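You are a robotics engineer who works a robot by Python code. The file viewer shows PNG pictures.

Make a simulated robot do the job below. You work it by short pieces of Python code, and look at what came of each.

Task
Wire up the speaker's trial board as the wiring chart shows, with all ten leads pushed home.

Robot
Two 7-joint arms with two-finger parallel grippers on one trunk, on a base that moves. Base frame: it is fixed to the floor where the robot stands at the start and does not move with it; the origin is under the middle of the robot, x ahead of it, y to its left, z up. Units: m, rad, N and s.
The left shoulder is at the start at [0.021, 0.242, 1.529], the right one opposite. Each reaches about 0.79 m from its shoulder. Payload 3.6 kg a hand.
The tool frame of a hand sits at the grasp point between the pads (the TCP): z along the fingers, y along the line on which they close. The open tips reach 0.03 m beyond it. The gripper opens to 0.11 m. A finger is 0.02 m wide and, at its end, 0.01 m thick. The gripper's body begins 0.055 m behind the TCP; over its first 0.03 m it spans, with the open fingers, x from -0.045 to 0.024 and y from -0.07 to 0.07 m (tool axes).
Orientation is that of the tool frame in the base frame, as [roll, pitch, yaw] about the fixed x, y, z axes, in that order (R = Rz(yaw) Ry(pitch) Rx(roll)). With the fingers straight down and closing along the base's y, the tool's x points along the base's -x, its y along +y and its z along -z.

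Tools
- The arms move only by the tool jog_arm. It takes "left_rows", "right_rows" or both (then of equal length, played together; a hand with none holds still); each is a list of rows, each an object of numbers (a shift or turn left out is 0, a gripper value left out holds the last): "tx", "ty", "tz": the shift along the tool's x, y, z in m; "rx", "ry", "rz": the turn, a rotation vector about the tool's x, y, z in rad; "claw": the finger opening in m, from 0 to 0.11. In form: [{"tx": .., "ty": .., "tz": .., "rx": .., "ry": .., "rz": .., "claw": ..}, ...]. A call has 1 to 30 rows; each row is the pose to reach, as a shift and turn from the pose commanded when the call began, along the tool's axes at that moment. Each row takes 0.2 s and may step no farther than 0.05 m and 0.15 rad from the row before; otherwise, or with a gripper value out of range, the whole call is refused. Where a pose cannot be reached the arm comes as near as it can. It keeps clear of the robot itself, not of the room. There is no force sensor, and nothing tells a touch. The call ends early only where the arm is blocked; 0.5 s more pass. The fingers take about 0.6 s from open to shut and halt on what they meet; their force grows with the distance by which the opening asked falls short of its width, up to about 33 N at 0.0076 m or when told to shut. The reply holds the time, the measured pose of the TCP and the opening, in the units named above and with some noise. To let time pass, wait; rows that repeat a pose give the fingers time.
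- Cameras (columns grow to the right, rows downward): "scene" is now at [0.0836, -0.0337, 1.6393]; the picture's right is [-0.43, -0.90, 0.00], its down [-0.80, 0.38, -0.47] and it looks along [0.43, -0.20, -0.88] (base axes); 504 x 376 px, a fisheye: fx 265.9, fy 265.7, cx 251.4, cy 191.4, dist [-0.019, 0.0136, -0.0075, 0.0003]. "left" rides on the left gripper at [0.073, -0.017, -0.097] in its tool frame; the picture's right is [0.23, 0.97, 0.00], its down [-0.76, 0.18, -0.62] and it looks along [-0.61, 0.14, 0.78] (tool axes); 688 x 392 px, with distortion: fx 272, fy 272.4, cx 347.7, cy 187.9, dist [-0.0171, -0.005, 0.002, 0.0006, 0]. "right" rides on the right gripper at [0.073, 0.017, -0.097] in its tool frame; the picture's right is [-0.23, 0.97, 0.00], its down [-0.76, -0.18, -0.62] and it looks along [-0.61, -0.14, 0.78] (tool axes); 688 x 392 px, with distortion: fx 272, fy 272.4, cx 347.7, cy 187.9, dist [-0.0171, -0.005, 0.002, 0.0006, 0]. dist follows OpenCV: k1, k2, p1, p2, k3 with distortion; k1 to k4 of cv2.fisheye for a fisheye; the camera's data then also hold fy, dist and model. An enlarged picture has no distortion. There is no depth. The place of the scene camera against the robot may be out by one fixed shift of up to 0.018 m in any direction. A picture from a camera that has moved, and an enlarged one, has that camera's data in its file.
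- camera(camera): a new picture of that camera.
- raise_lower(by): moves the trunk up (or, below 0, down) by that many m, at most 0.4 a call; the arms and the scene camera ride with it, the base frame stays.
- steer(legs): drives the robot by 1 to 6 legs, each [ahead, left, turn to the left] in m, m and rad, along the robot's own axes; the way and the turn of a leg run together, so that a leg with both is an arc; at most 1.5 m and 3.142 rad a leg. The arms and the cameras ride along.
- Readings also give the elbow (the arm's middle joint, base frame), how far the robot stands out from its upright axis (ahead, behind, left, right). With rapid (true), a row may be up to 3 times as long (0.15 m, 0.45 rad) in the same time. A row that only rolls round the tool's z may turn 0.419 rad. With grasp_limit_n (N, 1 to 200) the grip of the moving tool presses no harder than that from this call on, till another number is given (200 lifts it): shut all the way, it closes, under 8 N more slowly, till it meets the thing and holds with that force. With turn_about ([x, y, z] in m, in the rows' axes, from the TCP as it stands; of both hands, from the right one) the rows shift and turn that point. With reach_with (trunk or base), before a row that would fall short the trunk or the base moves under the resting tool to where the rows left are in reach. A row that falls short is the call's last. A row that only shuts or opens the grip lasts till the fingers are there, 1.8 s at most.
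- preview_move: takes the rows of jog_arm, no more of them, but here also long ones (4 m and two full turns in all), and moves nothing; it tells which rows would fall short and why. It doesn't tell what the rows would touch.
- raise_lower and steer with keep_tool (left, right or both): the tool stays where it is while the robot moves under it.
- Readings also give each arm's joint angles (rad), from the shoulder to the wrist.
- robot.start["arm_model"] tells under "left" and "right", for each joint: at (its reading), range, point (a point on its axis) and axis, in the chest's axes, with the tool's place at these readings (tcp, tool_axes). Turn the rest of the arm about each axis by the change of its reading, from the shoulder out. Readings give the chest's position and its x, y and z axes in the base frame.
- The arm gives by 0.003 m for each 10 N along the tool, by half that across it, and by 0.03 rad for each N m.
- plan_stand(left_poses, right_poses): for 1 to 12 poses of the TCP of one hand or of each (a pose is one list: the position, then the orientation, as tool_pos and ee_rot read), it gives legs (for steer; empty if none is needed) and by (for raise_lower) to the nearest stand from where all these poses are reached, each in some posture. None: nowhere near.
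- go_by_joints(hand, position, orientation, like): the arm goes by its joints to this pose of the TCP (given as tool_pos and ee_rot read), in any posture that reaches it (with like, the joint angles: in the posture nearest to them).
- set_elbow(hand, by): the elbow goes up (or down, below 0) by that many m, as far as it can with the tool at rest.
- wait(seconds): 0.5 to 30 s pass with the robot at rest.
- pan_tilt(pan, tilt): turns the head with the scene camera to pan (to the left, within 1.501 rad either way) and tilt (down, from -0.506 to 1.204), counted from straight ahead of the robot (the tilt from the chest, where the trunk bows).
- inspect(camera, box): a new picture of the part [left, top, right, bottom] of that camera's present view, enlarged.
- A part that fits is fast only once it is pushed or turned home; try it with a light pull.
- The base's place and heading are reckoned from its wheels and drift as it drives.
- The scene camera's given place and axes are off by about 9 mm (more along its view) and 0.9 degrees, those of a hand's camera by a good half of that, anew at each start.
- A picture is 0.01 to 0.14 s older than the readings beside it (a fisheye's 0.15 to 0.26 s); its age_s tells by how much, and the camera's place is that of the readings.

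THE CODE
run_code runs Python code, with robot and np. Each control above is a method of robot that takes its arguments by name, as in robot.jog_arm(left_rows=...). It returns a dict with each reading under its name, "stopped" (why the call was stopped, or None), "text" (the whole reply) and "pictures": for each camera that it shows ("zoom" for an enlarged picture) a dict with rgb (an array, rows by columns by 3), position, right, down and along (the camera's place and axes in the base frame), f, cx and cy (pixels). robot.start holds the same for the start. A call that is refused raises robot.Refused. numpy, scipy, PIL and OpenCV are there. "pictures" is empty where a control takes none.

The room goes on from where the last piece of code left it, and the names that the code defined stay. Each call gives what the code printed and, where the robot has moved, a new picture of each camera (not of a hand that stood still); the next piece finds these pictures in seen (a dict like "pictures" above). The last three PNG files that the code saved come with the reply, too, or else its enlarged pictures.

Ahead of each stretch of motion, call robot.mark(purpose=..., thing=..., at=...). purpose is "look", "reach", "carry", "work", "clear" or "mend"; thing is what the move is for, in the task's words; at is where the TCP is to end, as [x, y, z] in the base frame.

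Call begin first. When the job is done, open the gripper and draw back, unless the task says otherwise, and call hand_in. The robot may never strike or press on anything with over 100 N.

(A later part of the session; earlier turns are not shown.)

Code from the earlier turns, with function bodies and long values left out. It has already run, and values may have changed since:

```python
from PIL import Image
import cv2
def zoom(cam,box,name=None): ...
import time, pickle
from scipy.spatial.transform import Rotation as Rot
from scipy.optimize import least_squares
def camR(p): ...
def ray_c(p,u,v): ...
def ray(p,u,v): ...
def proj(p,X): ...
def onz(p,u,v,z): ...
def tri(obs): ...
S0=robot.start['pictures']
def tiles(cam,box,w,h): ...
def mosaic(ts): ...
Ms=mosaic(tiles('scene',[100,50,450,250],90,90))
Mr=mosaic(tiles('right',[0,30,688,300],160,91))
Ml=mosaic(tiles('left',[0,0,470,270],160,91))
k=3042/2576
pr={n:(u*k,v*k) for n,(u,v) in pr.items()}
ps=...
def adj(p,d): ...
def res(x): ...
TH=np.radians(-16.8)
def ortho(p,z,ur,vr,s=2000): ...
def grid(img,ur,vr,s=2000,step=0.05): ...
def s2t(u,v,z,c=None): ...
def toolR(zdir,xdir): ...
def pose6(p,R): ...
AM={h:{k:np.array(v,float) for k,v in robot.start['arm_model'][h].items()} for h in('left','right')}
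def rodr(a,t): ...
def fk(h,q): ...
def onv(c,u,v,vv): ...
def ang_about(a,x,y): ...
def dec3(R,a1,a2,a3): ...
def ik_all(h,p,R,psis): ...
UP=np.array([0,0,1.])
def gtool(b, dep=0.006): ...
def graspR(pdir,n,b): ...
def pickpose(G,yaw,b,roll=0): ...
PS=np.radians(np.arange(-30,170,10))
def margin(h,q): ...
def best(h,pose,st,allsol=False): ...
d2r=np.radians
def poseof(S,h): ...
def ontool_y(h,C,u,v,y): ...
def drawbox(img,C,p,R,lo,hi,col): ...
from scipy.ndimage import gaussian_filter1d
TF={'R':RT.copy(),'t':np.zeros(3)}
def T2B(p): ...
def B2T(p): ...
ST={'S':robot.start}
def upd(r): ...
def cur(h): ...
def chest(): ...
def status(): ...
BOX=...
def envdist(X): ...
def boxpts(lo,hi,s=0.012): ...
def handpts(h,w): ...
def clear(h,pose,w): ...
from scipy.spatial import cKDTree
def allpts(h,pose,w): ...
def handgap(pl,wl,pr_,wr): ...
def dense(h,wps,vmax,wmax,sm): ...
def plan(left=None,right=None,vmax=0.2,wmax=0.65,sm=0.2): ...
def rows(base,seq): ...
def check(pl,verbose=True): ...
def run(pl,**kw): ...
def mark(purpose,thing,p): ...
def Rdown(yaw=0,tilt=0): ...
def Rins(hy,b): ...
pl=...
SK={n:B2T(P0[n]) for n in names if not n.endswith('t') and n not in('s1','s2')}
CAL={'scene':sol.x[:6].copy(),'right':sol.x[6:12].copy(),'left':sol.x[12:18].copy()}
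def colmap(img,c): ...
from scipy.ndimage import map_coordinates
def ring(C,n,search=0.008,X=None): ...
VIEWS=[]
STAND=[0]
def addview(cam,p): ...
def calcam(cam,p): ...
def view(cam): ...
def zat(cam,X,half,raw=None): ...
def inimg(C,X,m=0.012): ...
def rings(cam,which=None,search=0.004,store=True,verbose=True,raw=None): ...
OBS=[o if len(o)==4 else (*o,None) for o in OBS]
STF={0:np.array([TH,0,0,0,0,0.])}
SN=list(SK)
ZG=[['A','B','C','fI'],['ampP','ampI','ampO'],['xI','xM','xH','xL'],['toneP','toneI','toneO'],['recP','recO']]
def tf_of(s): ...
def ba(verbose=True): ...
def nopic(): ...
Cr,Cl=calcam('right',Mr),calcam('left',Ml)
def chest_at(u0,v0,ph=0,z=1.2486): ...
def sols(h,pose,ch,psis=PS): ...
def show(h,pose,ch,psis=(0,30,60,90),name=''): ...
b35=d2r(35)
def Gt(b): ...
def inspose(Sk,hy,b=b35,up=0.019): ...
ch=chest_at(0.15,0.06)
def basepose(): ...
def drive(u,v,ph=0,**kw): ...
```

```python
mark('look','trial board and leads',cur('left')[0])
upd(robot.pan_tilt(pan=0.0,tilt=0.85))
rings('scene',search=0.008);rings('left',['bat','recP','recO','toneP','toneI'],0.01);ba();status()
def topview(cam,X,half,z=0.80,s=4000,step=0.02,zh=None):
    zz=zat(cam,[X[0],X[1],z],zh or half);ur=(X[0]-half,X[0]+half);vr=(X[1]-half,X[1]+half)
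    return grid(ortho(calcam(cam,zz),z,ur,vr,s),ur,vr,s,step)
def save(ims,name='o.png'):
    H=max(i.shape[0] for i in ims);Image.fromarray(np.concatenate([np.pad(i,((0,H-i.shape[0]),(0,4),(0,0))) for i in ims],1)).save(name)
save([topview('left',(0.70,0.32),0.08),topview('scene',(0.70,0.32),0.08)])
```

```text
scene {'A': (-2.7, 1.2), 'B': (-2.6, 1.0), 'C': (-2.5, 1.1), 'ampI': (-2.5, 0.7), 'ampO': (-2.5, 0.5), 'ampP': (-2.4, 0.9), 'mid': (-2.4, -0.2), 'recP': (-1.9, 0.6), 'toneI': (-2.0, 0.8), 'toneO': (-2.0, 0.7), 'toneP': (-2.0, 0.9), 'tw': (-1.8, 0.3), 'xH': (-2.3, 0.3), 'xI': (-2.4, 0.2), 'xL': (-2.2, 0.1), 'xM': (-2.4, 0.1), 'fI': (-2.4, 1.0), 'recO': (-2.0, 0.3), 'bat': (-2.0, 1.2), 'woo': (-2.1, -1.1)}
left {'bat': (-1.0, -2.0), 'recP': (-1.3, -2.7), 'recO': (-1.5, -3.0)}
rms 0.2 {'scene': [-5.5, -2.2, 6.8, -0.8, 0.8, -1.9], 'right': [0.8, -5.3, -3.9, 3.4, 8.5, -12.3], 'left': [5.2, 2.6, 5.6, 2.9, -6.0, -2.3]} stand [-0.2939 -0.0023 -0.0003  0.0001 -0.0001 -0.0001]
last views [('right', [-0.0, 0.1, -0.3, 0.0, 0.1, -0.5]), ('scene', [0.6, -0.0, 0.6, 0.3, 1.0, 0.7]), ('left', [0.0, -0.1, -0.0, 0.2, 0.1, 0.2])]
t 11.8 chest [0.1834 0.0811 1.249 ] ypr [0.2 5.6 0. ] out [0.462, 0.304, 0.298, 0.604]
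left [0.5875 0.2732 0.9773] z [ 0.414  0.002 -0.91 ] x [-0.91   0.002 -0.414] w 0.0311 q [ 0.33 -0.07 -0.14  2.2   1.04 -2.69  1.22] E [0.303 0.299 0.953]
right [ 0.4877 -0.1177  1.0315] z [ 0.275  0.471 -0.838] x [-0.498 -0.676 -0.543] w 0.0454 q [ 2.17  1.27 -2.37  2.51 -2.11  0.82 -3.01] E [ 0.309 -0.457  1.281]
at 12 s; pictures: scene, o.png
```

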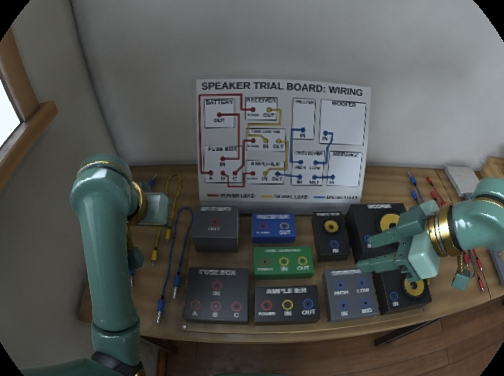

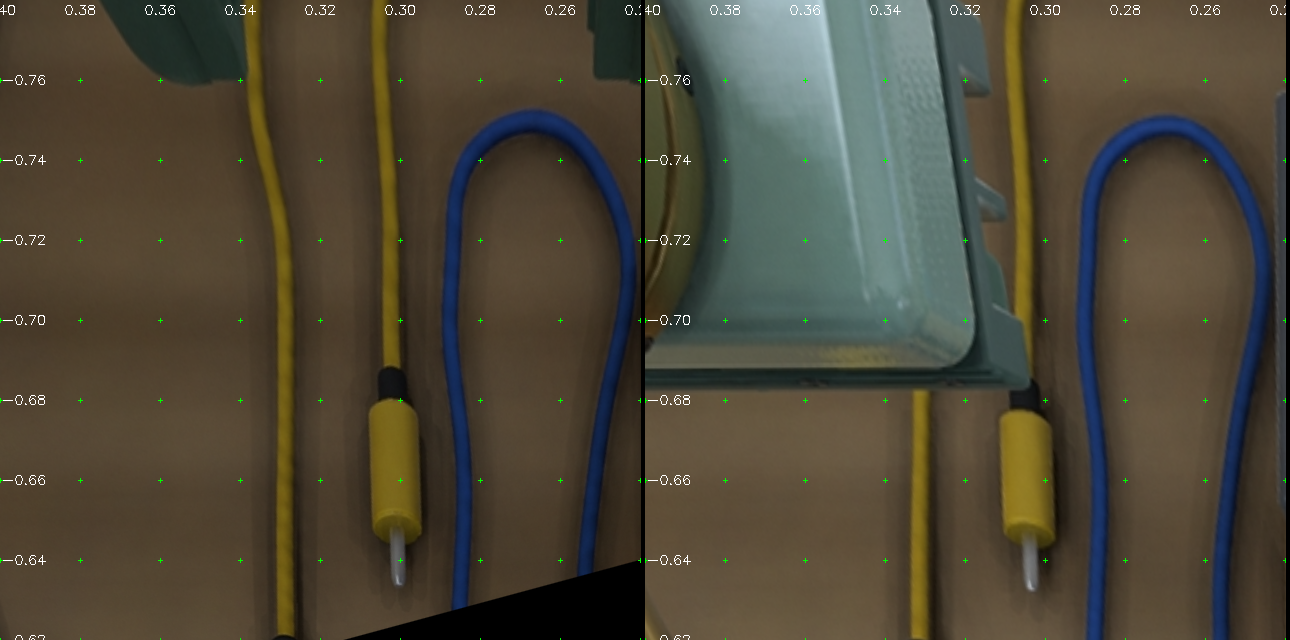

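```python
Cs,Cr,Cl=calcam('scene',Ms),calcam('right',Mr),calcam('left',Ml)
R0_,t0_=tf_of(STF[0])
for n in('b1t','b2t','b3t','y1t','y2t','y3t','s1'):
    X,e=tri([(c,*o[n]) for c,o in zip((Cs,Cr,Cl),(ps,pr,dict(b1t=(1526,570),b2t=(1378,670),b3t=(1713,709),y1t=(1445,877),y2t=(1331,951),s1=(1365,486)))) if n in o]);print(n,(X-t0_)@R0_,np.round(e,4))
ZT=0.800;BOX['table']=((0.39,-2,0.76),(0.945,0.512,ZT))
def Rhold(fy,dn,xs):  # fingers toward yaw fy, dn below the horizontal; tool x horizontal at fy+xs*90deg
    return toolR([np.cos(fy)*np.cos(dn),np.sin(fy)*np.cos(dn),-np.sin(dn)],[np.cos(fy+xs*np.pi/2),np.sin(fy+xs*np.pi/2),0])
def tipto(X,R): return np.array(X,float)-R[:,2]*0.028,R
ch=chest()
show('left',tipto([0.735,0.332,0.802],Rdown(d2r(6),d2r(2))),ch,name='pick')
show('left',tipto([0.60,0.12,1.34],Rhold(d2r(-40),d2r(25),-1)),ch,name='present')
show('left',tipto([0.60,0.12,1.34],Rhold(d2r(-40),d2r(5),-1)),ch,name='present')
show('left',tipto([0.66,0.22,1.1],Rhold(d2r(-60),d2r(55),-1)),ch,name='mid')
show('right',inspose([0.55,0.0,1.0],d2r(-125)),ch,name='wait')
show('right',inspose([0.6,0.08,1.08],d2r(-125)),ch,name='grab2')
```

```text
b1t [0.422  0.2879 0.8083] [0.0005 0.0005 0.0002]
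b2t [0.4853 0.2584 0.808 ] [0.0008 0.0004 0.0005]
b3t [0.4364 0.3778 0.8072] [0.0008 0.0005 0.0004]
y1t [0.565  0.3255 0.8065] [0.0002 0.0002 0.0003]
y2t [0.6284 0.2988 0.8096] [0.0003 0.0003]
y3t [ 0.5306 -0.4136  0.8037] [0.0002 0.0002]
s1 [0.4198 0.2264 0.813 ] [0.0004 0.0002 0.0006]
pick left
   psi   0 m 0.33 [0.86 0.01 0.01 0.83 2.53 1.89 2.62] E [0.44 0.33 1.04]
   psi   0 m 0.41 [ 0.86  0.01  0.01  0.83  0.61 -1.89  0.7 ] E [0.44 0.33 1.04]
   psi  30 m 0.61 [ 0.91  0.2  -0.48  0.83  1.04 -1.82  0.87] E [0.44 0.37 1.05]
   psi  60 m 0.75 [ 1.05  0.35 -1.01  0.83  1.41 -1.64  0.96] E [0.46 0.41 1.09]
   psi  90 m 0.03 [ 1.26  0.41 -1.57  0.83 -2.16  1.38 -2.97] E [0.47 0.42 1.13]
   psi  90 m 0.79 [ 1.26  0.41 -1.57  0.83  1.77 -1.38  0.95] E [0.47 0.42 1.13]
present left
   psi  60 m 0.22 [ 1.57  0.52 -0.71  2.23 -2.64  1.87 -1.37] E [0.48 0.46 1.24]
   psi  60 m 0.04 [ 1.57  0.52 -0.71  2.23  1.69 -1.87  2.96] E [0.48 0.46 1.24]
   psi  90 m 0.28 [ 2.05  0.77 -1.27  2.23 -2.25  1.29 -0.94] E [0.42 0.52 1.34]
   psi  90 m 0.09 [ 2.05  0.77 -1.27  2.23  1.61 -1.29  2.91] E [0.42 0.52 1.34]
present left
   psi   0 m 0.08 [ 0.95 -0.23 -0.16  2.43  2.73  2.29 -2.36] E [0.45 0.25 1.07]
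   psi   0 m 0.08 [ 0.95 -0.23 -0.16  2.43  1.26 -2.29  2.45] E [0.45 0.25 1.07]
   psi  30 m 0.08 [ 1.08  0.22 -0.39  2.43  1.23 -1.9   2.66] E [0.47 0.38 1.1 ]
   psi  60 m 0.08 [ 1.35  0.62 -0.73  2.43  1.13 -1.48  2.88] E [0.46 0.49 1.19]
   psi  90 m 0.06 [ 1.91  0.87 -1.35  2.43 -2.8   1.09 -0.54] E [0.42 0.54 1.31]
mid left
   psi  30 m 0.50 [ 0.91  0.41 -0.34  1.9   1.98 -2.36  2.23] E [0.43 0.44 1.07]
   psi  60 m 0.58 [ 1.18  0.76 -0.82  1.9  -2.28  1.73 -2.19] E [0.42 0.52 1.15]
   psi  60 m 0.61 [ 1.18  0.76 -0.82  1.9   1.93 -1.73  2.02] E [0.42 0.52 1.15]
   psi  90 m 0.61 [ 1.75  0.91 -1.57  1.9  -1.79  1.18 -1.96] E [0.41 0.55 1.26]
   psi  90 m 0.61 [ 1.75  0.91 -1.57  1.9   2.   -1.18  1.82] E [0.41 0.55 1.26]
wait right
   psi  30 m 0.18 [ 0.52  0.36 -0.47  2.33  1.61 -2.28  0.84] E [ 0.35 -0.26  0.99]
   psi  60 m 0.05 [ 0.86  0.73 -0.89  2.33 -2.7   1.71  2.95] E [ 0.39 -0.35  1.08]
   psi  60 m 0.18 [ 0.86  0.73 -0.89  2.33  1.49 -1.71  0.85] E [ 0.39 -0.35  1.08]
   psi  90 m 0.15 [ 1.5   0.88 -1.6   2.33 -2.42  1.18 -2.85] E [ 0.42 -0.38  1.21]
   psi  90 m 0.18 [ 1.5   0.88 -1.6   2.33  1.36 -1.18  0.93] E [ 0.42 -0.38  1.21]
grab2 right
   psi  30 m 0.38 [ 0.89  0.12 -0.59  2.07  1.75 -2.48  1.12] E [ 0.44 -0.18  1.05]
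   psi  60 m 0.03 [ 1.21  0.42 -0.97  2.07 -2.67  1.88  2.97] E [ 0.48 -0.27  1.13]
   psi  60 m 0.45 [ 1.21  0.42 -0.97  2.07  1.67 -1.88  1.03] E [ 0.48 -0.27  1.13]
   psi  90 m 0.10 [ 1.67  0.57 -1.5   2.07 -2.24  1.32 -2.9 ] E [ 0.48 -0.3   1.25]
   psi  90 m 0.45 [ 1.67  0.57 -1.5   2.07  1.64 -1.32  0.98] E [ 0.48 -0.3   1.25]
at 12 s; pictures: none, as the robot has not moved
```

```python
for fy in(-60,-80,-100):
    for dn in(0,20):
        show('left',tipto([0.59,0.07,1.33],Rhold(d2r(fy),d2r(dn),-1)),ch,psis=(0,20),name='present %d %d'%(fy,dn))
show('left',tipto([0.66,0.22,1.07],Rhold(d2r(-80),d2r(55),-1)),ch,psis=(0,20),name='mid')
show('left',tipto([0.66,0.22,1.07],Rhold(d2r(-80),d2r(30),-1)),ch,psis=(0,20),name='mid')
show('left',tipto([0.63,0.17,1.2],Rhold(d2r(-80),d2r(10),-1)),ch,psis=(0,20),name='mid')
```

```text
present -60 0 left
   psi   0 m 0.21 [ 0.85 -0.18 -0.16  2.3   1.41 -1.87  2.1 ] E [0.43 0.26 1.04]
   psi  20 m 0.17 [ 0.93  0.12 -0.32  2.3  -2.69  1.54 -1.87] E [0.45 0.35 1.06]
   psi  20 m 0.21 [ 0.93  0.12 -0.32  2.3   1.35 -1.54  2.18] E [0.45 0.35 1.06]
present -60 20 left
   psi   0 m 0.02 [ 1.12 -0.25 -0.12  2.16  2.85  2.62 -2.63] E [0.47 0.24 1.12]
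   psi   0 m 0.15 [ 1.12 -0.25 -0.12  2.16  1.87 -2.62  2.68] E [0.47 0.24 1.12]
   psi  20 m 0.35 [ 1.18  0.04 -0.3   2.16  1.74 -2.16  2.55] E [0.49 0.33 1.13]
present -80 0 left
   psi   0 m 0.31 [ 0.93 -0.09 -0.07  2.05 -2.42  1.82 -2.4 ] E [0.45 0.29 1.06]
   psi   0 m 0.31 [ 0.93 -0.09 -0.07  2.05  1.87 -1.82  1.89] E [0.45 0.29 1.06]
   psi  20 m 0.46 [ 0.98  0.19 -0.27  2.05 -2.11  1.43 -2.17] E [0.46 0.38 1.07]
   psi  20 m 0.46 [ 0.98  0.19 -0.27  2.05  1.85 -1.43  1.79] E [0.46 0.38 1.07]
present -80 20 left
   psi   0 m 0.26 [ 1.16 -0.14 -0.06  1.93  2.12 -2.42  2.35] E [0.49 0.28 1.12]
   psi  20 m 0.48 [ 1.21  0.13 -0.28  1.93 -2.38  1.95 -2.27] E [0.49 0.36 1.13]
   psi  20 m 0.53 [ 1.21  0.13 -0.28  1.93  2.03 -1.95  2.15] E [0.49 0.36 1.13]
present -100 0 left
   psi   0 m 0.31 [ 1.04 -0.08 -0.05  1.72 -2.15  1.98 -2.7 ] E [0.47 0.3  1.09]
   psi   0 m 0.32 [ 1.04 -0.08 -0.05  1.72  2.29 -1.98  1.74] E [0.47 0.3  1.09]
   psi  20 m 0.43 [ 1.08  0.17 -0.29  1.72 -1.76  1.61 -2.57] E [0.47 0.37 1.1 ]
   psi  20 m 0.52 [ 1.08  0.17 -0.29  1.72  2.34 -1.61  1.53] E [0.47 0.37 1.1 ]
present -100 20 left
   psi   0 m 0.06 [ 1.24 -0.12 -0.04  1.63 -2.64  2.49 -2.94] E [0.5  0.28 1.15]
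   psi   0 m 0.28 [ 1.24 -0.12 -0.04  1.63  2.46 -2.49  2.16] E [0.5  0.28 1.15]
   psi  20 m 0.35 [ 1.28  0.12 -0.29  1.63 -2.12  2.04 -2.65] E [0.5  0.35 1.16]
   psi  20 m 0.46 [ 1.28  0.12 -0.29  1.63  2.4  -2.04  1.86] E [0.5  0.35 1.16]
mid left
   psi  20 m 0.23 [ 0.88  0.28 -0.22  1.72  2.19 -2.63  1.97] E [0.43 0.41 1.05]
mid left
   psi   0 m 0.40 [ 0.69  0.12  0.14  1.71  2.15 -2.47  1.63] E [0.4  0.37 1.01]
   psi  20 m 0.76 [ 0.68  0.37 -0.1   1.71  2.1  -2.03  1.41] E [0.39 0.43 1.02]
mid left
   psi   0 m 0.13 [ 0.73  0.1   0.11  1.91 -2.39  2.08 -2.87] E [0.41 0.36 1.02]
   psi   0 m 0.50 [ 0.73  0.1   0.11  1.91  2.17 -2.08  1.68] E [0.41 0.36 1.02]
   psi  20 m 0.33 [ 0.73  0.37 -0.11  1.91 -2.    1.67 -2.67] E [0.4  0.43 1.03]
   psi  20 m 0.61 [ 0.73  0.37 -0.11  1.91  2.15 -1.67  1.48] E [0.4  0.43 1.03]
at 12 s; pictures: none, as the robot has not moved
```

```python
def jac(h,q):
    p,R,P,A=fk(h,q);return p,R,np.r_[np.cross(A,p-P).T,A.T],P
def simarm(h,seq,q0,ch,Wt=np.ones(7),kn=0.0,sub=2):
    c,Rc=ch;q=np.array(q0,float);rg=AM[h]['range'];out=[]
    for p1,R1,*_ in seq:
        p1=Rc.T@(p1-c);R1=Rc.T@R1
        for it in range(8):
            p,R,J,P=jac(h,q);e=np.r_[p1-p,Rot.from_matrix(R1@R.T).as_rotvec()];w=Wt.copy()
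            if it<2:e*=0.5
            for _ in range(3):
                Ji=(w[:,None]*J.T)@np.linalg.inv(J@(w[:,None]*J.T)+1e-5*np.eye(6));dq=Ji@e
                bad=((q+dq<rg[:,0])|(q+dq>rg[:,1]))&(w>1e-5)
                if not bad.any():break
                w[bad]=1e-6
            q=np.clip(q+dq,rg[:,0],rg[:,1])
        p,R,J,P=jac(h,q);out.append((q.copy(),Rc@P[3]+c,np.linalg.norm(p1-p)+0.1*np.linalg.norm(Rot.from_matrix(R1@R.T).as_rotvec())))
    return out
ch0=(np.array([0.0013,0.0013,1.5296]),Rot.from_euler('ZYX',d2r([16.8,0.2,0])).as_matrix())
for h in('left','right'): print(h,simarm(h,pl[h],robot.start[h+'_joint angles'],ch0)[-1])
print('actual left [0.31 -0.08 -0.12 2.07 0.94 -2.57 1.1] right [2.15 1.23 -2.41 2.46 -2.07 0.76 -3.01]')
```

```text
left (array([ 0.3097, -0.0747, -0.1245,  2.0669,  0.9218, -2.543 ,  1.097 ]), array([0.074 , 0.2477, 1.2421]), np.float64(1.0490122082504369e-16))
right (array([ 2.1647,  1.2208, -2.4252,  2.4605, -2.0694,  0.7541, -3.0013]), array([ 0.2837, -0.4651,  1.5811]), np.float64(3.430892663145475e-16))
actual left [0.31 -0.08 -0.12 2.07 0.94 -2.57 1.1] right [2.15 1.23 -2.41 2.46 -2.07 0.76 -3.01]
at 12 s; pictures: none, as the robot has not moved
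```

```python
def armclear(h,q,ch):
    c,Rc=ch;P=fk(h,q)[2]@Rc.T+c;s=np.linspace(0,1,8)[:,None];X=np.r_[P[1]+s*(P[3]-P[1]),P[3]+s*(P[5]-P[3])];rad=np.r_[np.full(8,0.06),np.linspace(0.058,0.042,8)]
    D,N=envdist(X);D=D-rad;i=D.min(1).argmin();return round(float(D[i].min()),3),N[i],X,rad
def check(pl,prev=False,q0=None,start=None):
    n=len(next(iter(pl.values())));ch=chest();arm={}
    for h,seq in pl.items():
        worst={}
        for i,(p,R,w) in enumerate(seq):
            for k_,v in clear(h,(p,R),max(w,0.004)).items():
                if k_ not in worst or v[0]<worst[k_][0]: worst[k_]=(round(v[0],3),v[1],i)
        sm=simarm(h,seq,(q0 or {}).get(h,ST['S'][h+'_joint angles']),ch);ac=[armclear(h,s[0],ch) for s in sm];arm[h]=ac;mg=np.array([margin(h,s[0]) for s in sm])
        print(h,n,'rows',' '.join('%s:%.3f/%s@%d'%(k_,*v) for k_,v in worst.items()),'| arm',min(a[:2] for a in ac),'margin %.2f j%d'%(mg.min(),mg.min(0).argmin()+1),'err %.4f'%max(s[2] for s in sm),'q',sm[-1][0].round(2),'E',sm[-1][1].round(2))
    g=lambda h,i:(pl[h][i][:2],pl[h][i][2]) if h in pl else (cur(h),ST['S'][h+'_grip_width'])
    gaps=[]
    for i in list(range(0,n,2))+[n-1]:
        H={h:allpts(h,*g(h,i)) for h in('left','right')};d=cKDTree(H['left']).query(H['right'])[0].min()
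        for h,o in(('left','right'),('right','left')):
            a=arm[h][i] if h in arm else armclear(h,np.array(ST['S'][h+'_joint angles']),ch);d=min(d,(cKDTree(H[o]).query(a[2])[0]-a[3]).min())
        gaps.append(d)
    print('gap between arms %.3f'%min(gaps))
    if prev: print(robot.preview_move(**{h+'_rows':rows(cur(h),seq[::-1][::int(np.ceil(n/30))][::-1]) for h,seq in pl.items()})['text'])
wait_r=inspose([0.575,-0.06,1.0],d2r(-118))
s=[x for x in sols('right',wait_r,ch,d2r([50])) if x[2][5]<0 and x[2][0]<2];q1=s[0][2];print(q1,s[0][3])
q0=np.array(ST['S']['right_joint angles'])
for t in np.linspace(0,1,11):
    p,R,P,A=fk('right',q0+t*(q1-q0));pp=(ch[0]+ch[1]@p,ch[1]@R);print(round(t,1),pp[0].round(3),pp[1][:,2].round(2),min(clear('right',pp,0.045).values()))
Rp=Rdown(d2r(7),d2r(1));pk=tipto([0.737,0.3325,0.8022],Rp)
pl=plan(left=[(pk[0]+[0,0,0.06],Rp,0.02),(pk[0],Rp,0.02,0.4)]);check(pl)
```

```text
[ 0.641   0.7354 -0.5186  2.2187  1.72   -1.8179  0.461 ] [ 0.3509 -0.3584  1.0541]
0.0 [ 0.488 -0.117  1.032] [ 0.28  0.47 -0.84] (0.1436, 'woo')
0.1 [ 0.479 -0.055  1.066] [ 0.17  0.72 -0.68] (0.1694, 'amp')
0.2 [ 0.485 -0.006  1.116] [ 0.14  0.89 -0.43] (0.2182, 'amp')
0.3 [0.509 0.024 1.168] [ 0.23  0.96 -0.17] (0.2537, 'amp')
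0.4 [0.549 0.03  1.208] [0.39 0.92 0.03] (0.281, 'amp')
0.5 [0.595 0.018 1.222] [0.6  0.79 0.09] (0.2606, 'chart')
0.6 [ 0.635 -0.004  1.206] [ 0.77  0.64 -0.  ] (0.2161, 'chart')
0.7 [ 0.655 -0.028  1.166] [ 0.83  0.51 -0.22] (0.1796, 'chart')
0.8 [ 0.648 -0.047  1.114] [ 0.75  0.44 -0.49] (0.1698, 'chart')
0.9 [ 0.617 -0.06   1.066] [ 0.55  0.45 -0.71] (0.1601, 'chart')
1.0 [ 0.57  -0.07   1.035] [ 0.27  0.51 -0.82] (0.1551, 'amp')
left 13 rows tip:0.000/table@12 finger:0.022/table@12 body:0.045/chart@12 cam:0.071/bat@11 wrist:0.069/chart@11 | arm (0.078, 'sill') margin 0.18 j6 err 0.0000 q [ 0.91  0.12 -0.27  0.77  0.86 -1.86  0.81] E [0.45 0.35 1.05]
gap between arms 0.301
at 12 s; pictures: none, as the robot has not moved
```

```python
def goj(h,pose,like):
    p6=pose6(T2B(pose[0]),TF['R']@pose[1]);return upd(robot.go_by_joints(hand=h,position=p6[:3],orientation=p6[3:],like=[float(x) for x in like]))
mark('reach','yellow signal lead',wait_r[0]);goj('right',wait_r,q1)
mark('reach','yellow signal lead',pk[0]);run(pl);status()
rings('right',search=0.005)
p,R=cur('left');tip=p+R[:,2]*0.028
a=zat('left',tip,0.025);b=zat('scene',tip,0.025);save([a['rgb'],b['rgb']])
```

```text
left end err mm [ 0.9 -1.2  1.1] deg [-0.2   0.01  0.06] w 0.0202
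t 19.1 chest [0.1821 0.0815 1.249 ] ypr [0.2 5.6 0. ] out [0.645, 0.304, 0.326, 0.524]
left [0.7374 0.3312 0.8313] z [ 0.017 -0.001 -1.   ] x [-0.992 -0.123 -0.017] w 0.0202 q [ 0.9   0.11 -0.24  0.78  0.84 -1.87  0.81] E [0.445 0.35  1.051]
right [ 0.5714 -0.0692  1.0336] z [ 0.268  0.51  -0.817] x [-0.381 -0.723 -0.576] w 0.0454 q [ 0.67  0.78 -0.57  2.22  1.71 -1.75  0.44] E [ 0.349 -0.365  1.065]
right {'A': (0.5, 0.9), 'B': (0.6, 0.8), 'C': (0.5, 0.8), 'recP': (0.8, 1.6), 'toneI': (0.7, 1.1), 'toneP': (0.7, 1.2), 'fI': (0.5, 1.2), 'recO': (0.8, 1.4), 'bat': (0.6, 1.6)}
at 19 s; pictures: scene, right, left, o.png
```

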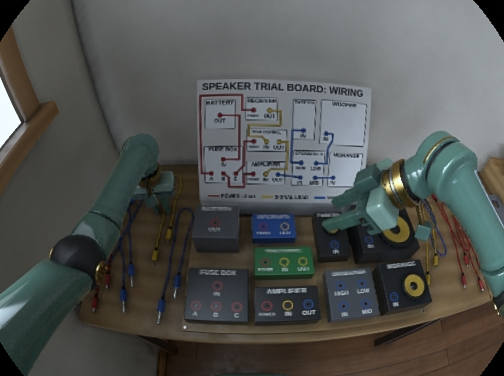

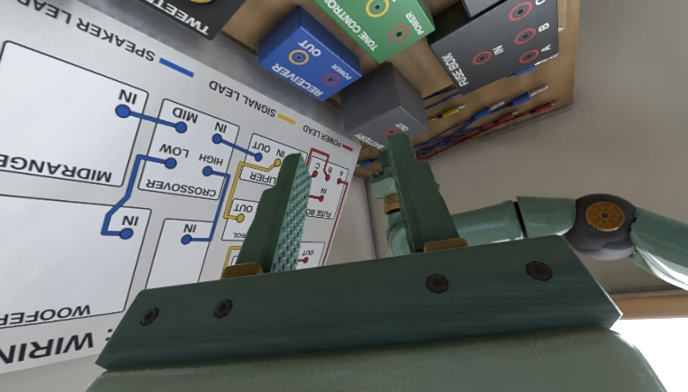

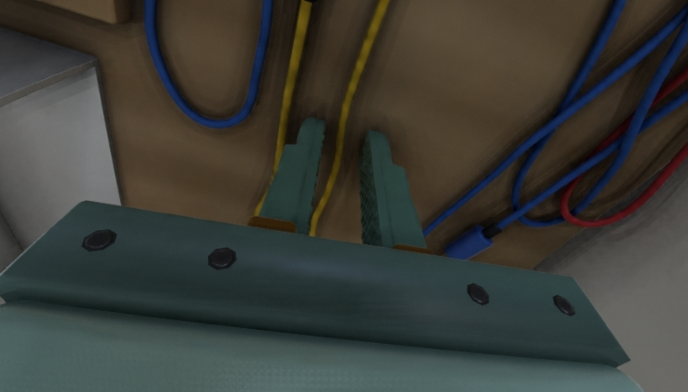

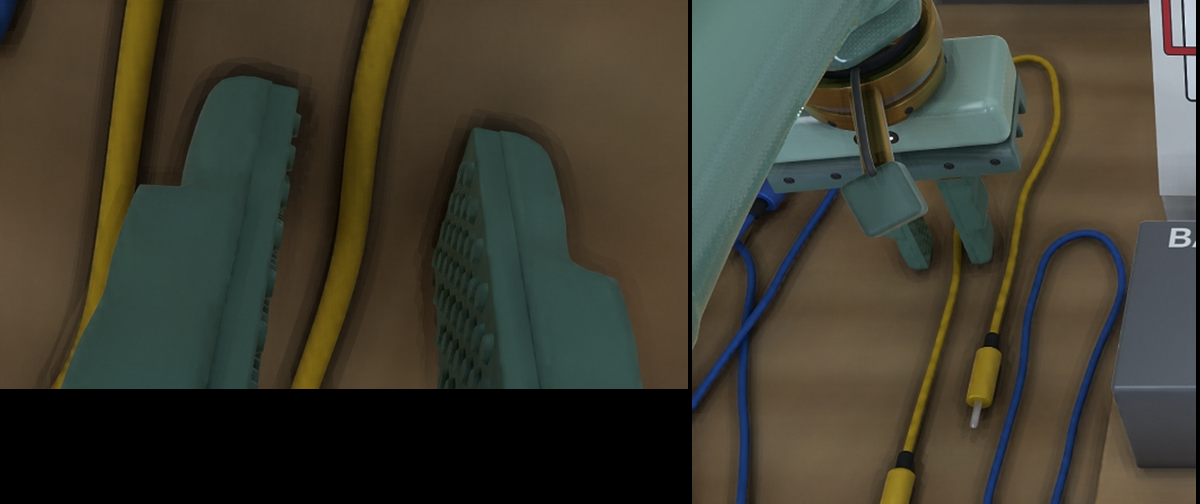

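```python
ba()
A_,B_=calcam('left',a),calcam('scene',b)
p,R=cur('left')
for u1,u2 in(((298,87),(974-692,263)),((475,128),(931-692,267))):
    X,e=tri([(A_,*u1),(B_,*u2)]);print(B2T(X),e,'tool',R.T@(B2T(X)-p))
def ontool(h,C,u,v,y):
    p,R=cur(h);o=R.T@(B2T(C['position'])-p);d=R.T@TF['R'].T@ray(C,u,v);return o+d*(y-o[1])/d[1]
d1,d2=ray(A_,298,87),ray(A_,475,128);print('range from gap',0.0202/np.linalg.norm(d1-d2), np.linalg.norm(B2T(A_['position'])-(p+R@[0.01,0,0.03])))
print(p)
```

```text
rms 0.2 {'scene': [-5.7, -2.2, 6.5, -0.8, 0.7, -2.1], 'right': [0.9, -5.3, -4.0, 3.4, 8.7, -12.3], 'left': [5.6, 2.6, 5.6, 2.9, -6.2, -2.6]} stand [-0.2936 -0.0021 -0.0002  0.0001 -0.     -0.0002]
last views [('scene', [0.5, -0.1, 0.6, 0.5, 0.8, 0.7]), ('left', [0.1, -0.1, 0.0, 0.1, 0.2, 0.2]), ('right', [-0.1, -0.1, -0.5, 0.8, -0.3, 0.9])]
[0.7247 0.3212 0.8045] [0.0002145291248523396, 0.0002145291248524707] tool [ 0.0142 -0.0079  0.0265]
[0.723  0.3432 0.8032] [0.0003094418068572376, 0.0003094418068573486] tool [0.0132 0.0141 0.0278]
range from gap 0.12557501399128326 0.1382231311118215
[0.7373 0.3309 0.8312]
at 19 s; pictures: none, as the robot has not moved
```

```python
def rowcen(img,y,x0,x1,c):
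    m=colmap(cv2.GaussianBlur(img,(0,0),0.8),c)[y,x0:x1];m=np.clip((m-m.min())/(m.max()-m.min())*2.5-0.8,0,1);return x0+(m*np.arange(len(m))).sum()/m.sum(),m.sum()
l1,l2=rowcen(a['rgb'],60,340,410,'y'),rowcen(a['rgb'],140,325,400,'y');s1=rowcen(b['rgb'],272,250,275,'y');print(l1,l2,s1)
n=np.cross(ray(A_,l1[0],60),ray(A_,l2[0],140));d=ray(B_,s1[0],272);X=B_['position']+d*((A_['position']-B_['position'])@n)/(d@n);print(B2T(X),l2[1]/a['f']*np.linalg.norm(X-A_['position']))
save([cv2.resize(b['rgb'][215:305,200:320],None,fx=6,fy=6,interpolation=cv2.INTER_CUBIC)])
```

```text
(np.float64(375.6383388694894), np.float32(30.960812)) (np.float64(362.3540506694255), np.float32(27.508198)) (np.float64(263.74689866445004), np.float32(7.3272724))
[0.7163 0.328  0.8078] 0.0031917135672027866
at 19 s; pictures: o.png
```

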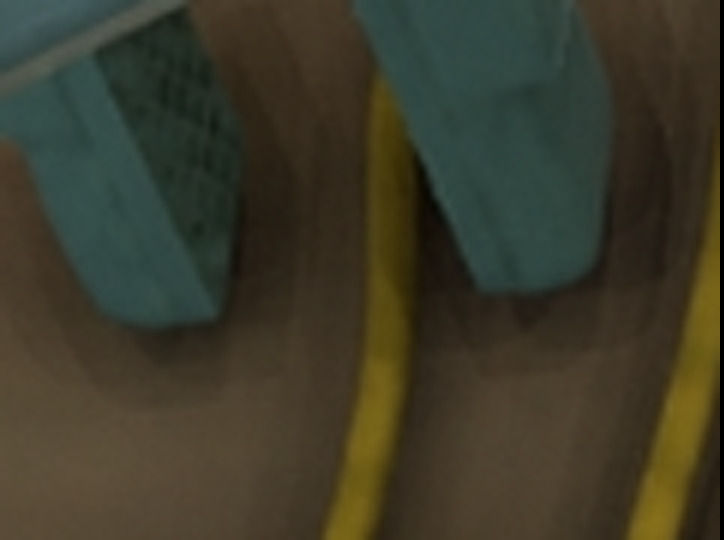

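```python
def grip(h,w,limit=None):
    kw={} if limit is None else dict(grasp_limit_n=limit)
    r=upd(robot.jog_arm(**{h+'_rows':[dict(claw=w)]},**kw));ST['w'+h]=w;print(h,'width',r[h+'_grip_width'],'t',r['t']);return r
mark('reach','yellow signal lead',cur('left')[0]);grip('left',0.0,12)
p,R=cur('left')
W=[(p+[0,0,0.06],R,0,0.6),(*tipto([0.71,0.315,1.08],Rhold(0,d2r(45),1)@rodr(UP,d2r(-35))),0),(*tipto([0.69,0.30,1.32],Rhold(0,d2r(10),1)),0),(*tipto([0.66,0.15,1.34],Rhold(d2r(-20),d2r(5),1)),0,0.62)]
print([w[1][:,0].round(2) for w in W])
pl=plan(left=W);check(pl,True)
a=zat('left',p+R[:,2]*0.028,0.025);save([a['rgb']])
```

```text
left width 0.0037 t 20.9
[array([-0.99, -0.12, -0.02]), array([-0.41,  0.82, -0.41]), array([0., 1., 0.]), array([0.34, 0.94, 0.  ])]
left 30 rows tip:0.002/table@0 finger:0.024/table@0 body:0.043/chart@0 cam:0.071/bat@0 wrist:0.068/chart@0 | arm (-0.033, 'sill') margin 0.18 j4 err 0.0000 q [ 1.19  0.29 -0.59  2.31  0.93 -1.97 -0.26] E [0.48 0.4  1.13]
gap between arms 0.253
every row is in reach
at 21 s; pictures: scene, left, o.png
```

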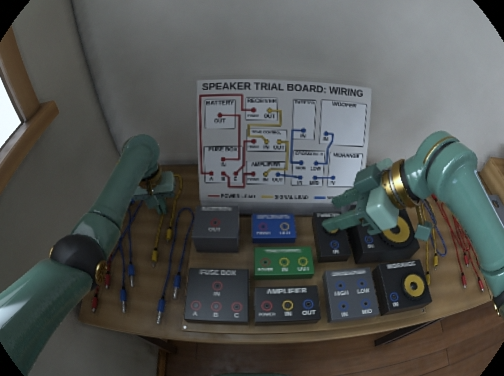

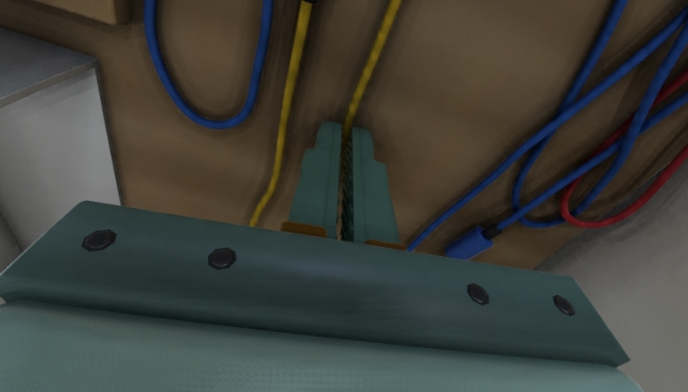

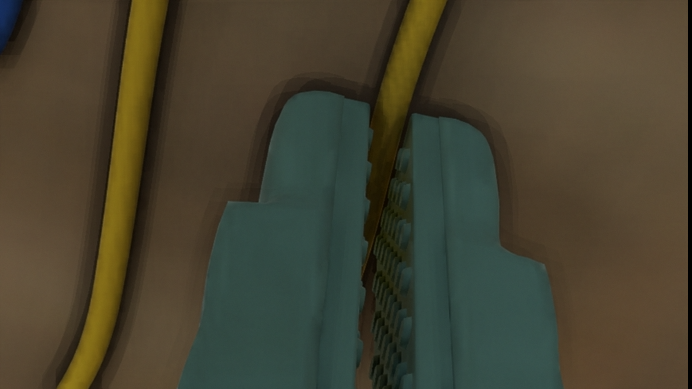

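```python
zz=zoom('scene',[0,40,110,150],'z1.png')
for i,s in enumerate(simarm('left',pl['left'],ST['S']['left_joint angles'],chest())):
    if i%3==0: print(i,pl['left'][i][0].round(2),s[0].round(2),s[1].round(2))
def trial(h,W,**kw):
    pl=plan(**{h:W},**kw);sm=simarm(h,pl[h],ST['S'][h+'_joint angles'],chest());E=np.array([s[1] for s in sm]);Q=np.array([s[0] for s in sm])
    print('Emax v %.3f'%E[:,1].max(),'at z %.2f'%E[E[:,1].argmax(),2],'margin %.2f'%min(margin(h,q).min() for q in Q),'err %.4f'%max(s[2] for s in sm),Q[-1].round(2),E[-1].round(2));return pl
up=(p+[0,0,0.06],R,0,0.6)
end=(*tipto([0.68,0.15,1.34],Rhold(d2r(-15),d2r(0),1)),0,0.62)
for mid in [[(*tipto([0.72,0.30,1.05],Rdown(0,d2r(70))),0),(*tipto([0.71,0.28,1.31],Rdown(0,d2r(90))@rodr(UP,d2r(45))),0)],
            [(*tipto([0.72,0.30,1.05],Rdown(0,d2r(70))),0),(*tipto([0.71,0.28,1.31],Rdown(0,d2r(90))),0)],
            [(*tipto([0.72,0.29,1.03],Rhold(0,d2r(20),1)),0),(*tipto([0.71,0.28,1.31],Rhold(0,0,1)),0)]]:
    print(mid[1][1][:,0]);trial('left',[up]+mid+[end])
```

```text
0 [0.74 0.33 0.83] [ 0.92  0.1  -0.24  0.76  0.84 -1.86  0.8 ] [0.45 0.35 1.06]
3 [0.74 0.33 0.87] [ 0.9   0.1  -0.19  0.93  0.9  -2.08  0.9 ] [0.44 0.35 1.05]
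6 [0.73 0.33 0.94] [ 0.8   0.1  -0.18  1.33  0.97 -2.33  0.88] [0.42 0.35 1.03]
9 [0.71 0.32 1.  ] [ 0.72  0.17 -0.24  1.68  1.02 -2.39  0.7 ] [0.4  0.37 1.01]
12 [0.7  0.32 1.06] [ 0.71  0.28 -0.29  1.94  1.07 -2.33  0.47] [0.4  0.4  1.02]
15 [0.69 0.31 1.13] [ 0.76  0.38 -0.32  2.14  1.09 -2.27  0.25] [0.4  0.43 1.03]
18 [0.67 0.31 1.23] [ 0.92  0.44 -0.38  2.27  1.05 -2.27  0.07] [0.43 0.45 1.07]
21 [0.66 0.29 1.32] [ 1.09  0.48 -0.43  2.31  1.01 -2.15 -0.17] [0.45 0.46 1.12]
24 [0.65 0.22 1.33] [ 1.15  0.39 -0.51  2.33  0.98 -2.07 -0.21] [0.47 0.43 1.12]
27 [0.64 0.17 1.34] [ 1.19  0.3  -0.59  2.32  0.94 -1.98 -0.25] [0.48 0.4  1.13]
[-0.      0.7071 -0.7071]
Emax v 0.448 at z 1.10 margin 0.21 err 0.0000 [ 1.29  0.41 -0.81  2.27  0.73 -1.82 -0.11] [0.48 0.43 1.16]
[-0.  0. -1.]
Emax v 0.438 at z 1.15 margin 0.21 err 0.0000 [ 1.32  0.44 -0.84  2.27  0.74 -1.81 -0.07] [0.48 0.44 1.17]
[0. 1. 0.]
Emax v 0.528 at z 1.08 margin 0.21 err 0.0000 [ 1.28  0.41 -0.8   2.27  0.73 -1.82 -0.11] [0.48 0.43 1.16]
at 21 s; pictures: z1.png
```

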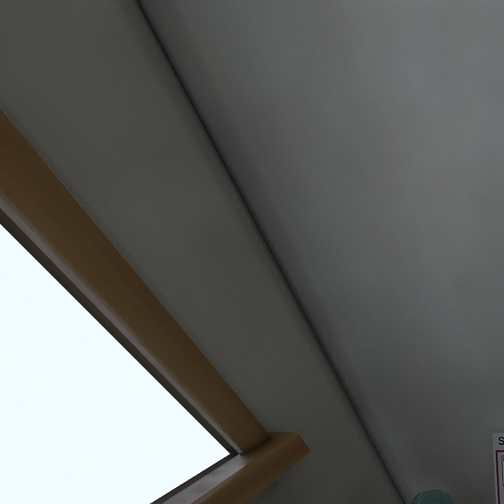

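```python
C=calcam('scene',zz)
def onv(c,u,v,vv):
    d=TF['R'].T@ray(c,u,v);o=B2T(c['position']);return o+d*(vv-o[1])/d[1]
w0=onv(C,272,432,0.535);print(w0,B2T(onz(C,298,433,w0[2])))
Sc=calcam('scene',S0['scene']);print(tri([(C,310,450),(Sc,69.5,111)]),B2T(tri([(C,310,450),(Sc,69.5,111)])[0]),B2T(tri([(C,232,455),(Sc,50,125)])[0]))
save([cv2.resize(S0['scene']['rgb'][90:150,30:90],None,fx=8,fy=8,interpolation=cv2.INTER_CUBIC)])
```

```text
[0.7188 0.535  1.1878] [0.7159 0.4913 1.1877]
(array([0.8232, 0.2615, 1.1607]), [0.001072784356405789, 0.001072784356406002]) [0.7144 0.4893 1.1605] [0.626  0.5117 1.1999]
at 21 s; pictures: o.png
```

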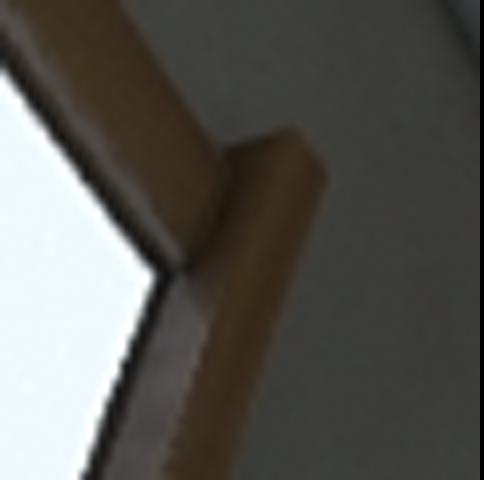

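```python
BOX['sill']=((-1,0.487,1.15),(0.725,0.6,1.20));BOX['jamb']=((0.60,0.505,1.15),(0.70,0.6,2.5));BOX['lwall']=((-2,0.53,0),(2,1,3))
for endp,endR,nm in [([0.62,0.06,1.33],Rhold(d2r(-70),0,-1),'x toward robot'),([0.66,0.08,1.33],Rhold(d2r(-35),0,-1),'x right'),([0.66,0.08,1.33],Rhold(d2r(-35),0,1),'x left'),([0.68,0.10,1.33],Rhold(d2r(-20),d2r(-15),1),'x left up')]:
  for v1 in(0.28,0.24):
    print(nm,v1,end=' ');trial('left',[up,(*tipto([0.72,0.30,1.05],Rdown(d2r(-10),d2r(65))),0),(*tipto([0.71,v1,1.30],Rdown(d2r(-15),d2r(90))),0),(*tipto(endp,endR),0)])
```

```text
x toward robot 0.28 Emax v 0.418 at z 0.98 margin 0.23 err 0.0000 [ 0.92 -0.14 -0.11  2.06  1.6  -1.76  1.89] [0.45 0.28 1.06]
x toward robot 0.24 Emax v 0.414 at z 0.97 margin 0.14 err 0.0000 [ 0.91 -0.27 -0.02  2.06  1.61 -1.92  1.89] [0.44 0.24 1.06]
x right 0.28 Emax v 0.418 at z 0.98 margin 0.00 err 0.0000 [ 0.81 -0.4  -0.23  2.24  0.73 -1.78  1.97] [0.41 0.2  1.05]
x right 0.24 Emax v 0.414 at z 0.97 margin 0.00 err 0.0000 [ 0.81 -0.4  -0.23  2.24  0.73 -1.78  1.97] [0.41 0.2  1.05]
x left 0.28 Emax v 0.440 at z 1.10 margin 0.20 err 0.0000 [ 1.26  0.41 -0.81  2.24  0.77 -1.41 -0.34] [0.48 0.43 1.15]
x left 0.24 Emax v 0.436 at z 1.13 margin 0.22 err 0.0000 [ 1.27  0.43 -0.83  2.24  0.76 -1.4  -0.32] [0.48 0.43 1.15]
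x left up 0.28 Emax v 0.418 at z 0.98 margin 0.20 err 0.0000 [ 1.15  0.36 -0.94  2.22  0.16 -1.41 -0.16] [0.47 0.41 1.11]
x left up 0.24 Emax v 0.417 at z 1.12 margin 0.22 err 0.0000 [ 1.17  0.38 -0.97  2.22  0.16 -1.42 -0.12] [0.47 0.42 1.12]
at 21 s; pictures: none, as the robot has not moved
```

```python
W=[up,(*tipto([0.72,0.30,1.05],Rdown(d2r(-10),d2r(65))),0),(*tipto([0.705,0.28,1.31],Rdown(d2r(-15),d2r(90))),0),(*tipto([0.61,0.07,1.335],Rhold(d2r(-70),0,-1)),0)]
pl=plan(left=W,wmax=0.72,vmax=0.22);check(pl)
mark('carry','yellow signal lead',W[-1][0]);run(pl);status()
```

```text
left 33 rows tip:0.002/table@0 finger:0.024/table@0 body:0.043/chart@0 cam:0.071/bat@0 wrist:0.068/chart@0 | arm (0.052, 'lwall') margin 0.21 j4 err 0.0000 q [ 0.92 -0.12 -0.09  2.1   1.64 -1.79  1.94] E [0.45 0.28 1.06]
gap between arms 0.224
left end err mm [-1.6  2.9 -2. ] deg [0.08 0.16 0.12] w 0.0038
t 28.4 chest [0.1824 0.0806 1.2487] ypr [0.2 5.6 0. ] out [0.474, 0.304, 0.3, 0.524]
left [0.5988 0.0992 1.333 ] z [ 0.344 -0.939 -0.002] x [-0.939 -0.344  0.002] w 0.0038 q [ 0.92 -0.09 -0.11  2.11  1.64 -1.76  1.95] E [0.45  0.292 1.056]
right [ 0.5712 -0.0693  1.0335] z [ 0.268  0.51  -0.817] x [-0.381 -0.723 -0.576] w 0.0454 q [ 0.68  0.78 -0.57  2.22  1.71 -1.75  0.44] E [ 0.353 -0.367  1.064]
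at 29 s; pictures: scene, left
```

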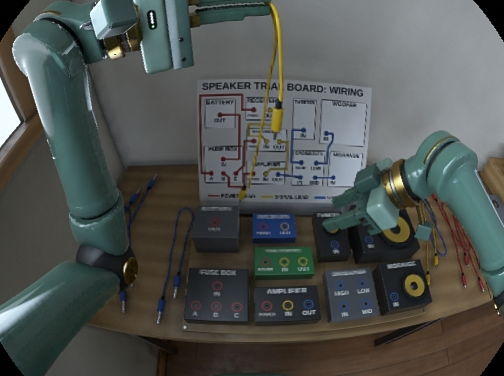

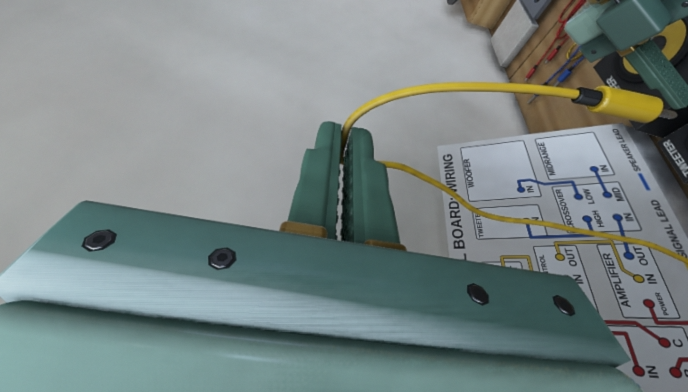

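```python
ims=[]
for i in range(2):
    r=robot.inspect(camera='scene',box=[205,130,289,214]);ims.append(r['pictures']['zoom']['rgb']);print(r['text'],r.get('t'))
save(ims);save([view('right')['rgb']],'z1.png')
```

```text
5.84 times; it has an f, cx and cy of its own None
5.84 times; it has an f, cx and cy of its own None
at 32 s; pictures: o.png, z1.png
```

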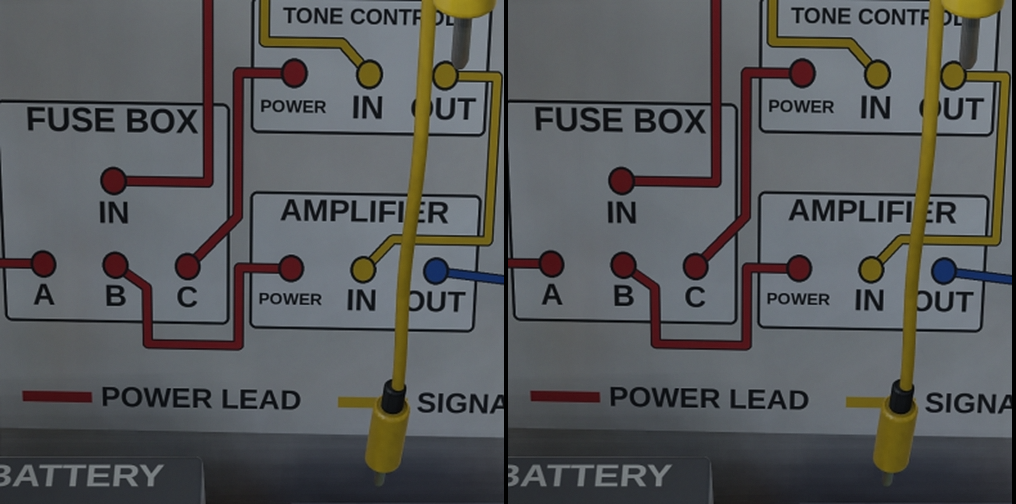

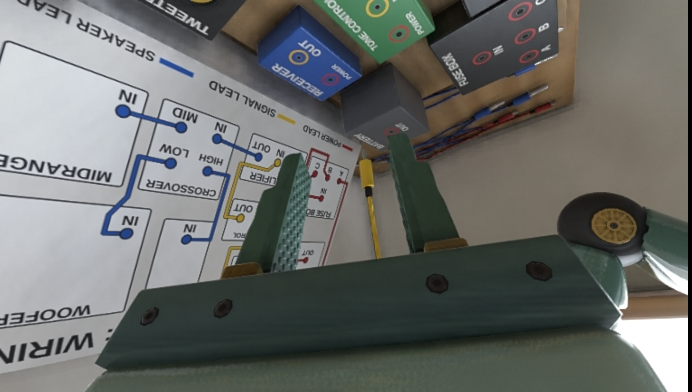

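```python
r=upd(robot.wait(seconds=2));t0=time.time();ims=[]
for i in range(6):
    v=view('scene');ims.append(cv2.resize(v['rgb'][90:220,225:305],None,fx=2.5,fy=2.5,interpolation=cv2.INTER_CUBIC));print(round(time.time()-t0,2),v['age_s'])
save(ims)
```

```text
1.8 0.23
2.38 0.23
2.88 0.23
3.38 0.23
3.93 0.23
4.43 0.23
at 34 s; pictures: scene, o.png
```

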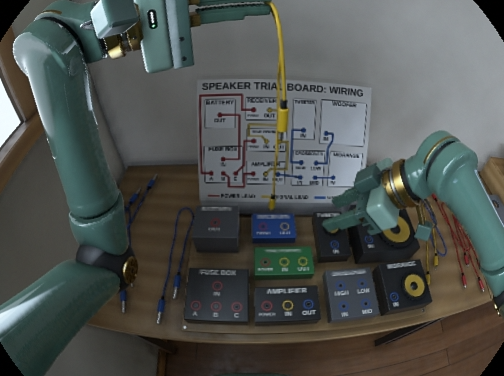

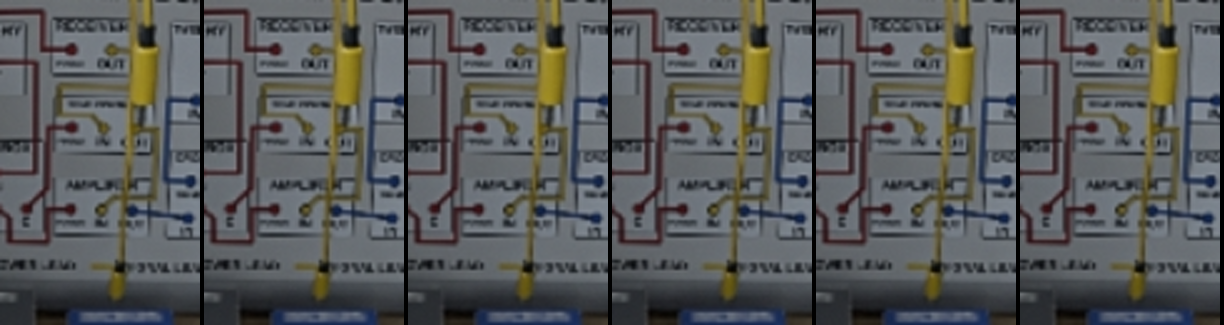

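```python
PD={'y':dict(rb=.006,L=.030,rp=.0016,Lp=.012),'r':dict(rb=.0065,L=.030,rp=.00275,Lp=.010),'b':dict(rb=.007,L=.030,rp=.003175,Lp=.030)}
def bodymap(img,c):
    f=img.astype(np.float32)+8;R,G,B=f[...,0],f[...,1],f[...,2];s=R+G+B
    return {'y':(np.minimum(R,G)-B)/s,'r':(R-np.maximum(G,B))/s,'b':(B-np.maximum(R,G))/s}[c]
def contour(X,p,c,O,parts=('body','pin')):
    D=PD[c];v=X-O;v/=np.linalg.norm(v);m=np.cross(p,v);m/=np.linalg.norm(m);k_=np.cross(m,p);pts=[]  # k_: away from the camera
    if k_@v<0:k_=-k_
    for sg in(1,-1):
        if 'body' in parts: pts+=[(X-p*s+sg*m*D['rb'],sg*m,0) for s in np.linspace(.002,D['L']-.002,14)]
        if 'pin' in parts:
            s0=max(.001,(p@v)/np.sqrt(1-(p@v)**2)*D['rb']+.0005)
            if s0<D['Lp']-D['rp']: pts+=[(X+p*s+sg*m*D['rp'],sg*m,1) for s in np.linspace(s0,D['Lp']-D['rp'],8 if c!='b' else 14)]
    if 'body' in parts:
        for end,nd,rmin in((0,1,D['rp']),(-D['L'],-1,.004)):
            side=-1 if nd*(p@v)>0 else 1
            for a in np.linspace(-1.1,1.1,13):
                if abs(np.sin(a))*D['rb']>rmin+.0004: pts.append((X+p*(end-nd*.0002)+(D['rb']-.0002)*(np.sin(a)*m+side*np.cos(a)*k_),nd*p,0))
    return np.array([q[0] for q in pts]),np.array([q[1] for q in pts]),np.array([q[2] for q in pts])
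def occluded(P,O,hands):
    occ=np.zeros(len(P),bool)
    for (p,R),w in hands:
        o=R.T@(O-p);Q=(P-p)@R;d=Q-o
        for lo,hi in(((-.0105,w/2+.0012,-.06),(.0105,w/2+.012,.031)),((-.0105,-w/2-.012,-.06),(.0105,-w/2-.0012,.031)),((-.012,w/2+.003,-.06),(.012,w/2+.018,.012)),((-.012,-w/2-.018,-.06),(.012,-w/2-.003,.012)),((-.026,-.06,-.1),(.026,.06,-.053))):
            t1=(np.array(lo)-o)/d;t2=(np.array(hi)-o)/d;tn=np.minimum(t1,t2).max(1);tx=np.maximum(t1,t2).min(1);occ|=(tn<tx)&(tn<0.99)&(tx>0)
    return occ
def pdir(p0,a):
    e1=np.cross(p0,[1.,0,0] if abs(p0[0])<.9 else [0,1.,0]);e1/=np.linalg.norm(e1);e2=np.cross(p0,e1);p=p0+a[0]*e1+a[1]*e2;return p/np.linalg.norm(p)
def pT(C,X): return proj(C,T2B(X))
def fitplug(views,X,p,c,hands=(),prior=None,srch=(.003,.002,.0012,.0008,.0006),shift=False):
    X=np.array(X,float);p=np.array(p,float)/np.linalg.norm(p);X0_,p0_=X.copy(),p.copy()
    maps=[(cv2.GaussianBlur(bodymap(C['rgb'],c),(0,0),.8),cv2.GaussianBlur(np.log(C['rgb'].astype(np.float32)+15),(0,0),.8)) for C in views]
    for it,sr in enumerate(srch):
        dat=[]
        for C,(bm,lg) in zip(views,maps):
            O=B2T(C['position']);P,N,K=contour(X,p,c,O,('body','pin') if it>=2 else('body',));ok=~occluded(P,O,hands);uv=pT(C,P);n=pT(C,P+N*1e-4)-uv;n/=np.linalg.norm(n,axis=1)[:,None];sc=C['f']/np.linalg.norm(X-O)
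            H,W=bm.shape;ok&=(uv[:,0]>3)&(uv[:,1]>3)&(uv[:,0]<W-3)&(uv[:,1]<H-3)
            ds=np.arange(-sr*sc-1,sr*sc+1.01,.25);px=uv[:,0,None]+n[:,0,None]*ds;py=uv[:,1,None]+n[:,1,None]*ds
            gb=-np.gradient(gaussian_filter1d(map_coordinates(bm,[py,px],order=1,mode='nearest'),2,axis=1),axis=1)*4
            gl=np.sqrt(sum(np.gradient(gaussian_filter1d(map_coordinates(lg[...,j],[py,px],order=1,mode='nearest'),2,axis=1),axis=1)**2 for j in range(3)))*4
            g=np.where(K[:,None]==0,gb/0.015,gl/0.04);i=(g*np.exp(-.3*(ds/ds[-1])**2)).argmax(1);ok&=(g[np.arange(len(i)),i]>1)&(i>0)&(i<len(ds)-1)
            tgt=uv+n*ds[i][:,None];dat.append((C,(P-X)[ok],tgt[ok],n[ok],sc,K[ok],len(P)))
        def f(x):
            p1=pdir(p,x[3:5]);Rr=Rot.from_rotvec(np.cross(p,p1)).as_matrix();r=[]
            for C,P,tgt,n,sc,K,_ in dat:
                if len(P):
                    e=((pT(C,X+x[:3]+P@Rr.T)-tgt)*n).sum(1)/max(0.7,sr*sc/6);r.append(e/(1+e*e/2)**.35)
            r+=[(X+x[:3]-X0_)/.01,(p1-p0_)/.2]
            if prior: r.append(prior(X+x[:3],p1))
            return np.concatenate(r)
        s=least_squares(f,np.zeros(5),x_scale=[.001]*3+[.03]*2);X=X+s.x[:3];p=pdir(p,s.x[3:5])
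    return X,p,[(len(d[1]),d[6]) for d in dat],float(np.sqrt(np.mean(s.fun**2)))
def overlay(C,X,p,c,half=0.034,size=330,extra=(),cen=None):
    O=B2T(C['position']);sc=C['f']/np.linalg.norm(X-O);cen=X-p*(0.015-PD[c]['Lp']/2+0.003) if cen is None else cen;u0=pT(C,cen)[0];k_=size/(2*half*sc)
    up=pT(C,cen+[0,0,0.001])[0]-u0;an=np.arctan2(up[0],-up[1]);Rm=np.array([[np.cos(an),np.sin(an)],[-np.sin(an),np.cos(an)]])*k_
    M=np.c_[Rm,size/2-Rm@u0];im=cv2.warpAffine(C['rgb'],M,(size,size),flags=cv2.INTER_CUBIC);im=(255*(im/255.)**0.75).astype(np.uint8)
    tr=lambda P:pT(C,P)@Rm.T+M[:,2]
    for q in tr(contour(X,p,c,O)[0]): cv2.circle(im,(int(q[0]*16),int(q[1]*16)),10,(255,0,255),-1,cv2.LINE_AA,4)
    for P,col in[(X+p*PD[c]['Lp'],(0,255,255))]+list(extra):
        for q in tr(P): cv2.circle(im,(int(q[0]*16),int(q[1]*16)),14,col,-1,cv2.LINE_AA,4)
    return im
X,e=tri([(calcam('scene',view('scene')),272,203.5),(calcam('right',view('right')),367,173)]);X=B2T(X);print(X,e)
V=[calcam(c,zat(c,X,0.035)) for c in('scene','right')]
save([v['rgb'] for v in V])
```

```text
[0.6245 0.0483 0.9794] [0.0010109653702800156, 0.001010965370280081]
at 34 s; pictures: o.png
```

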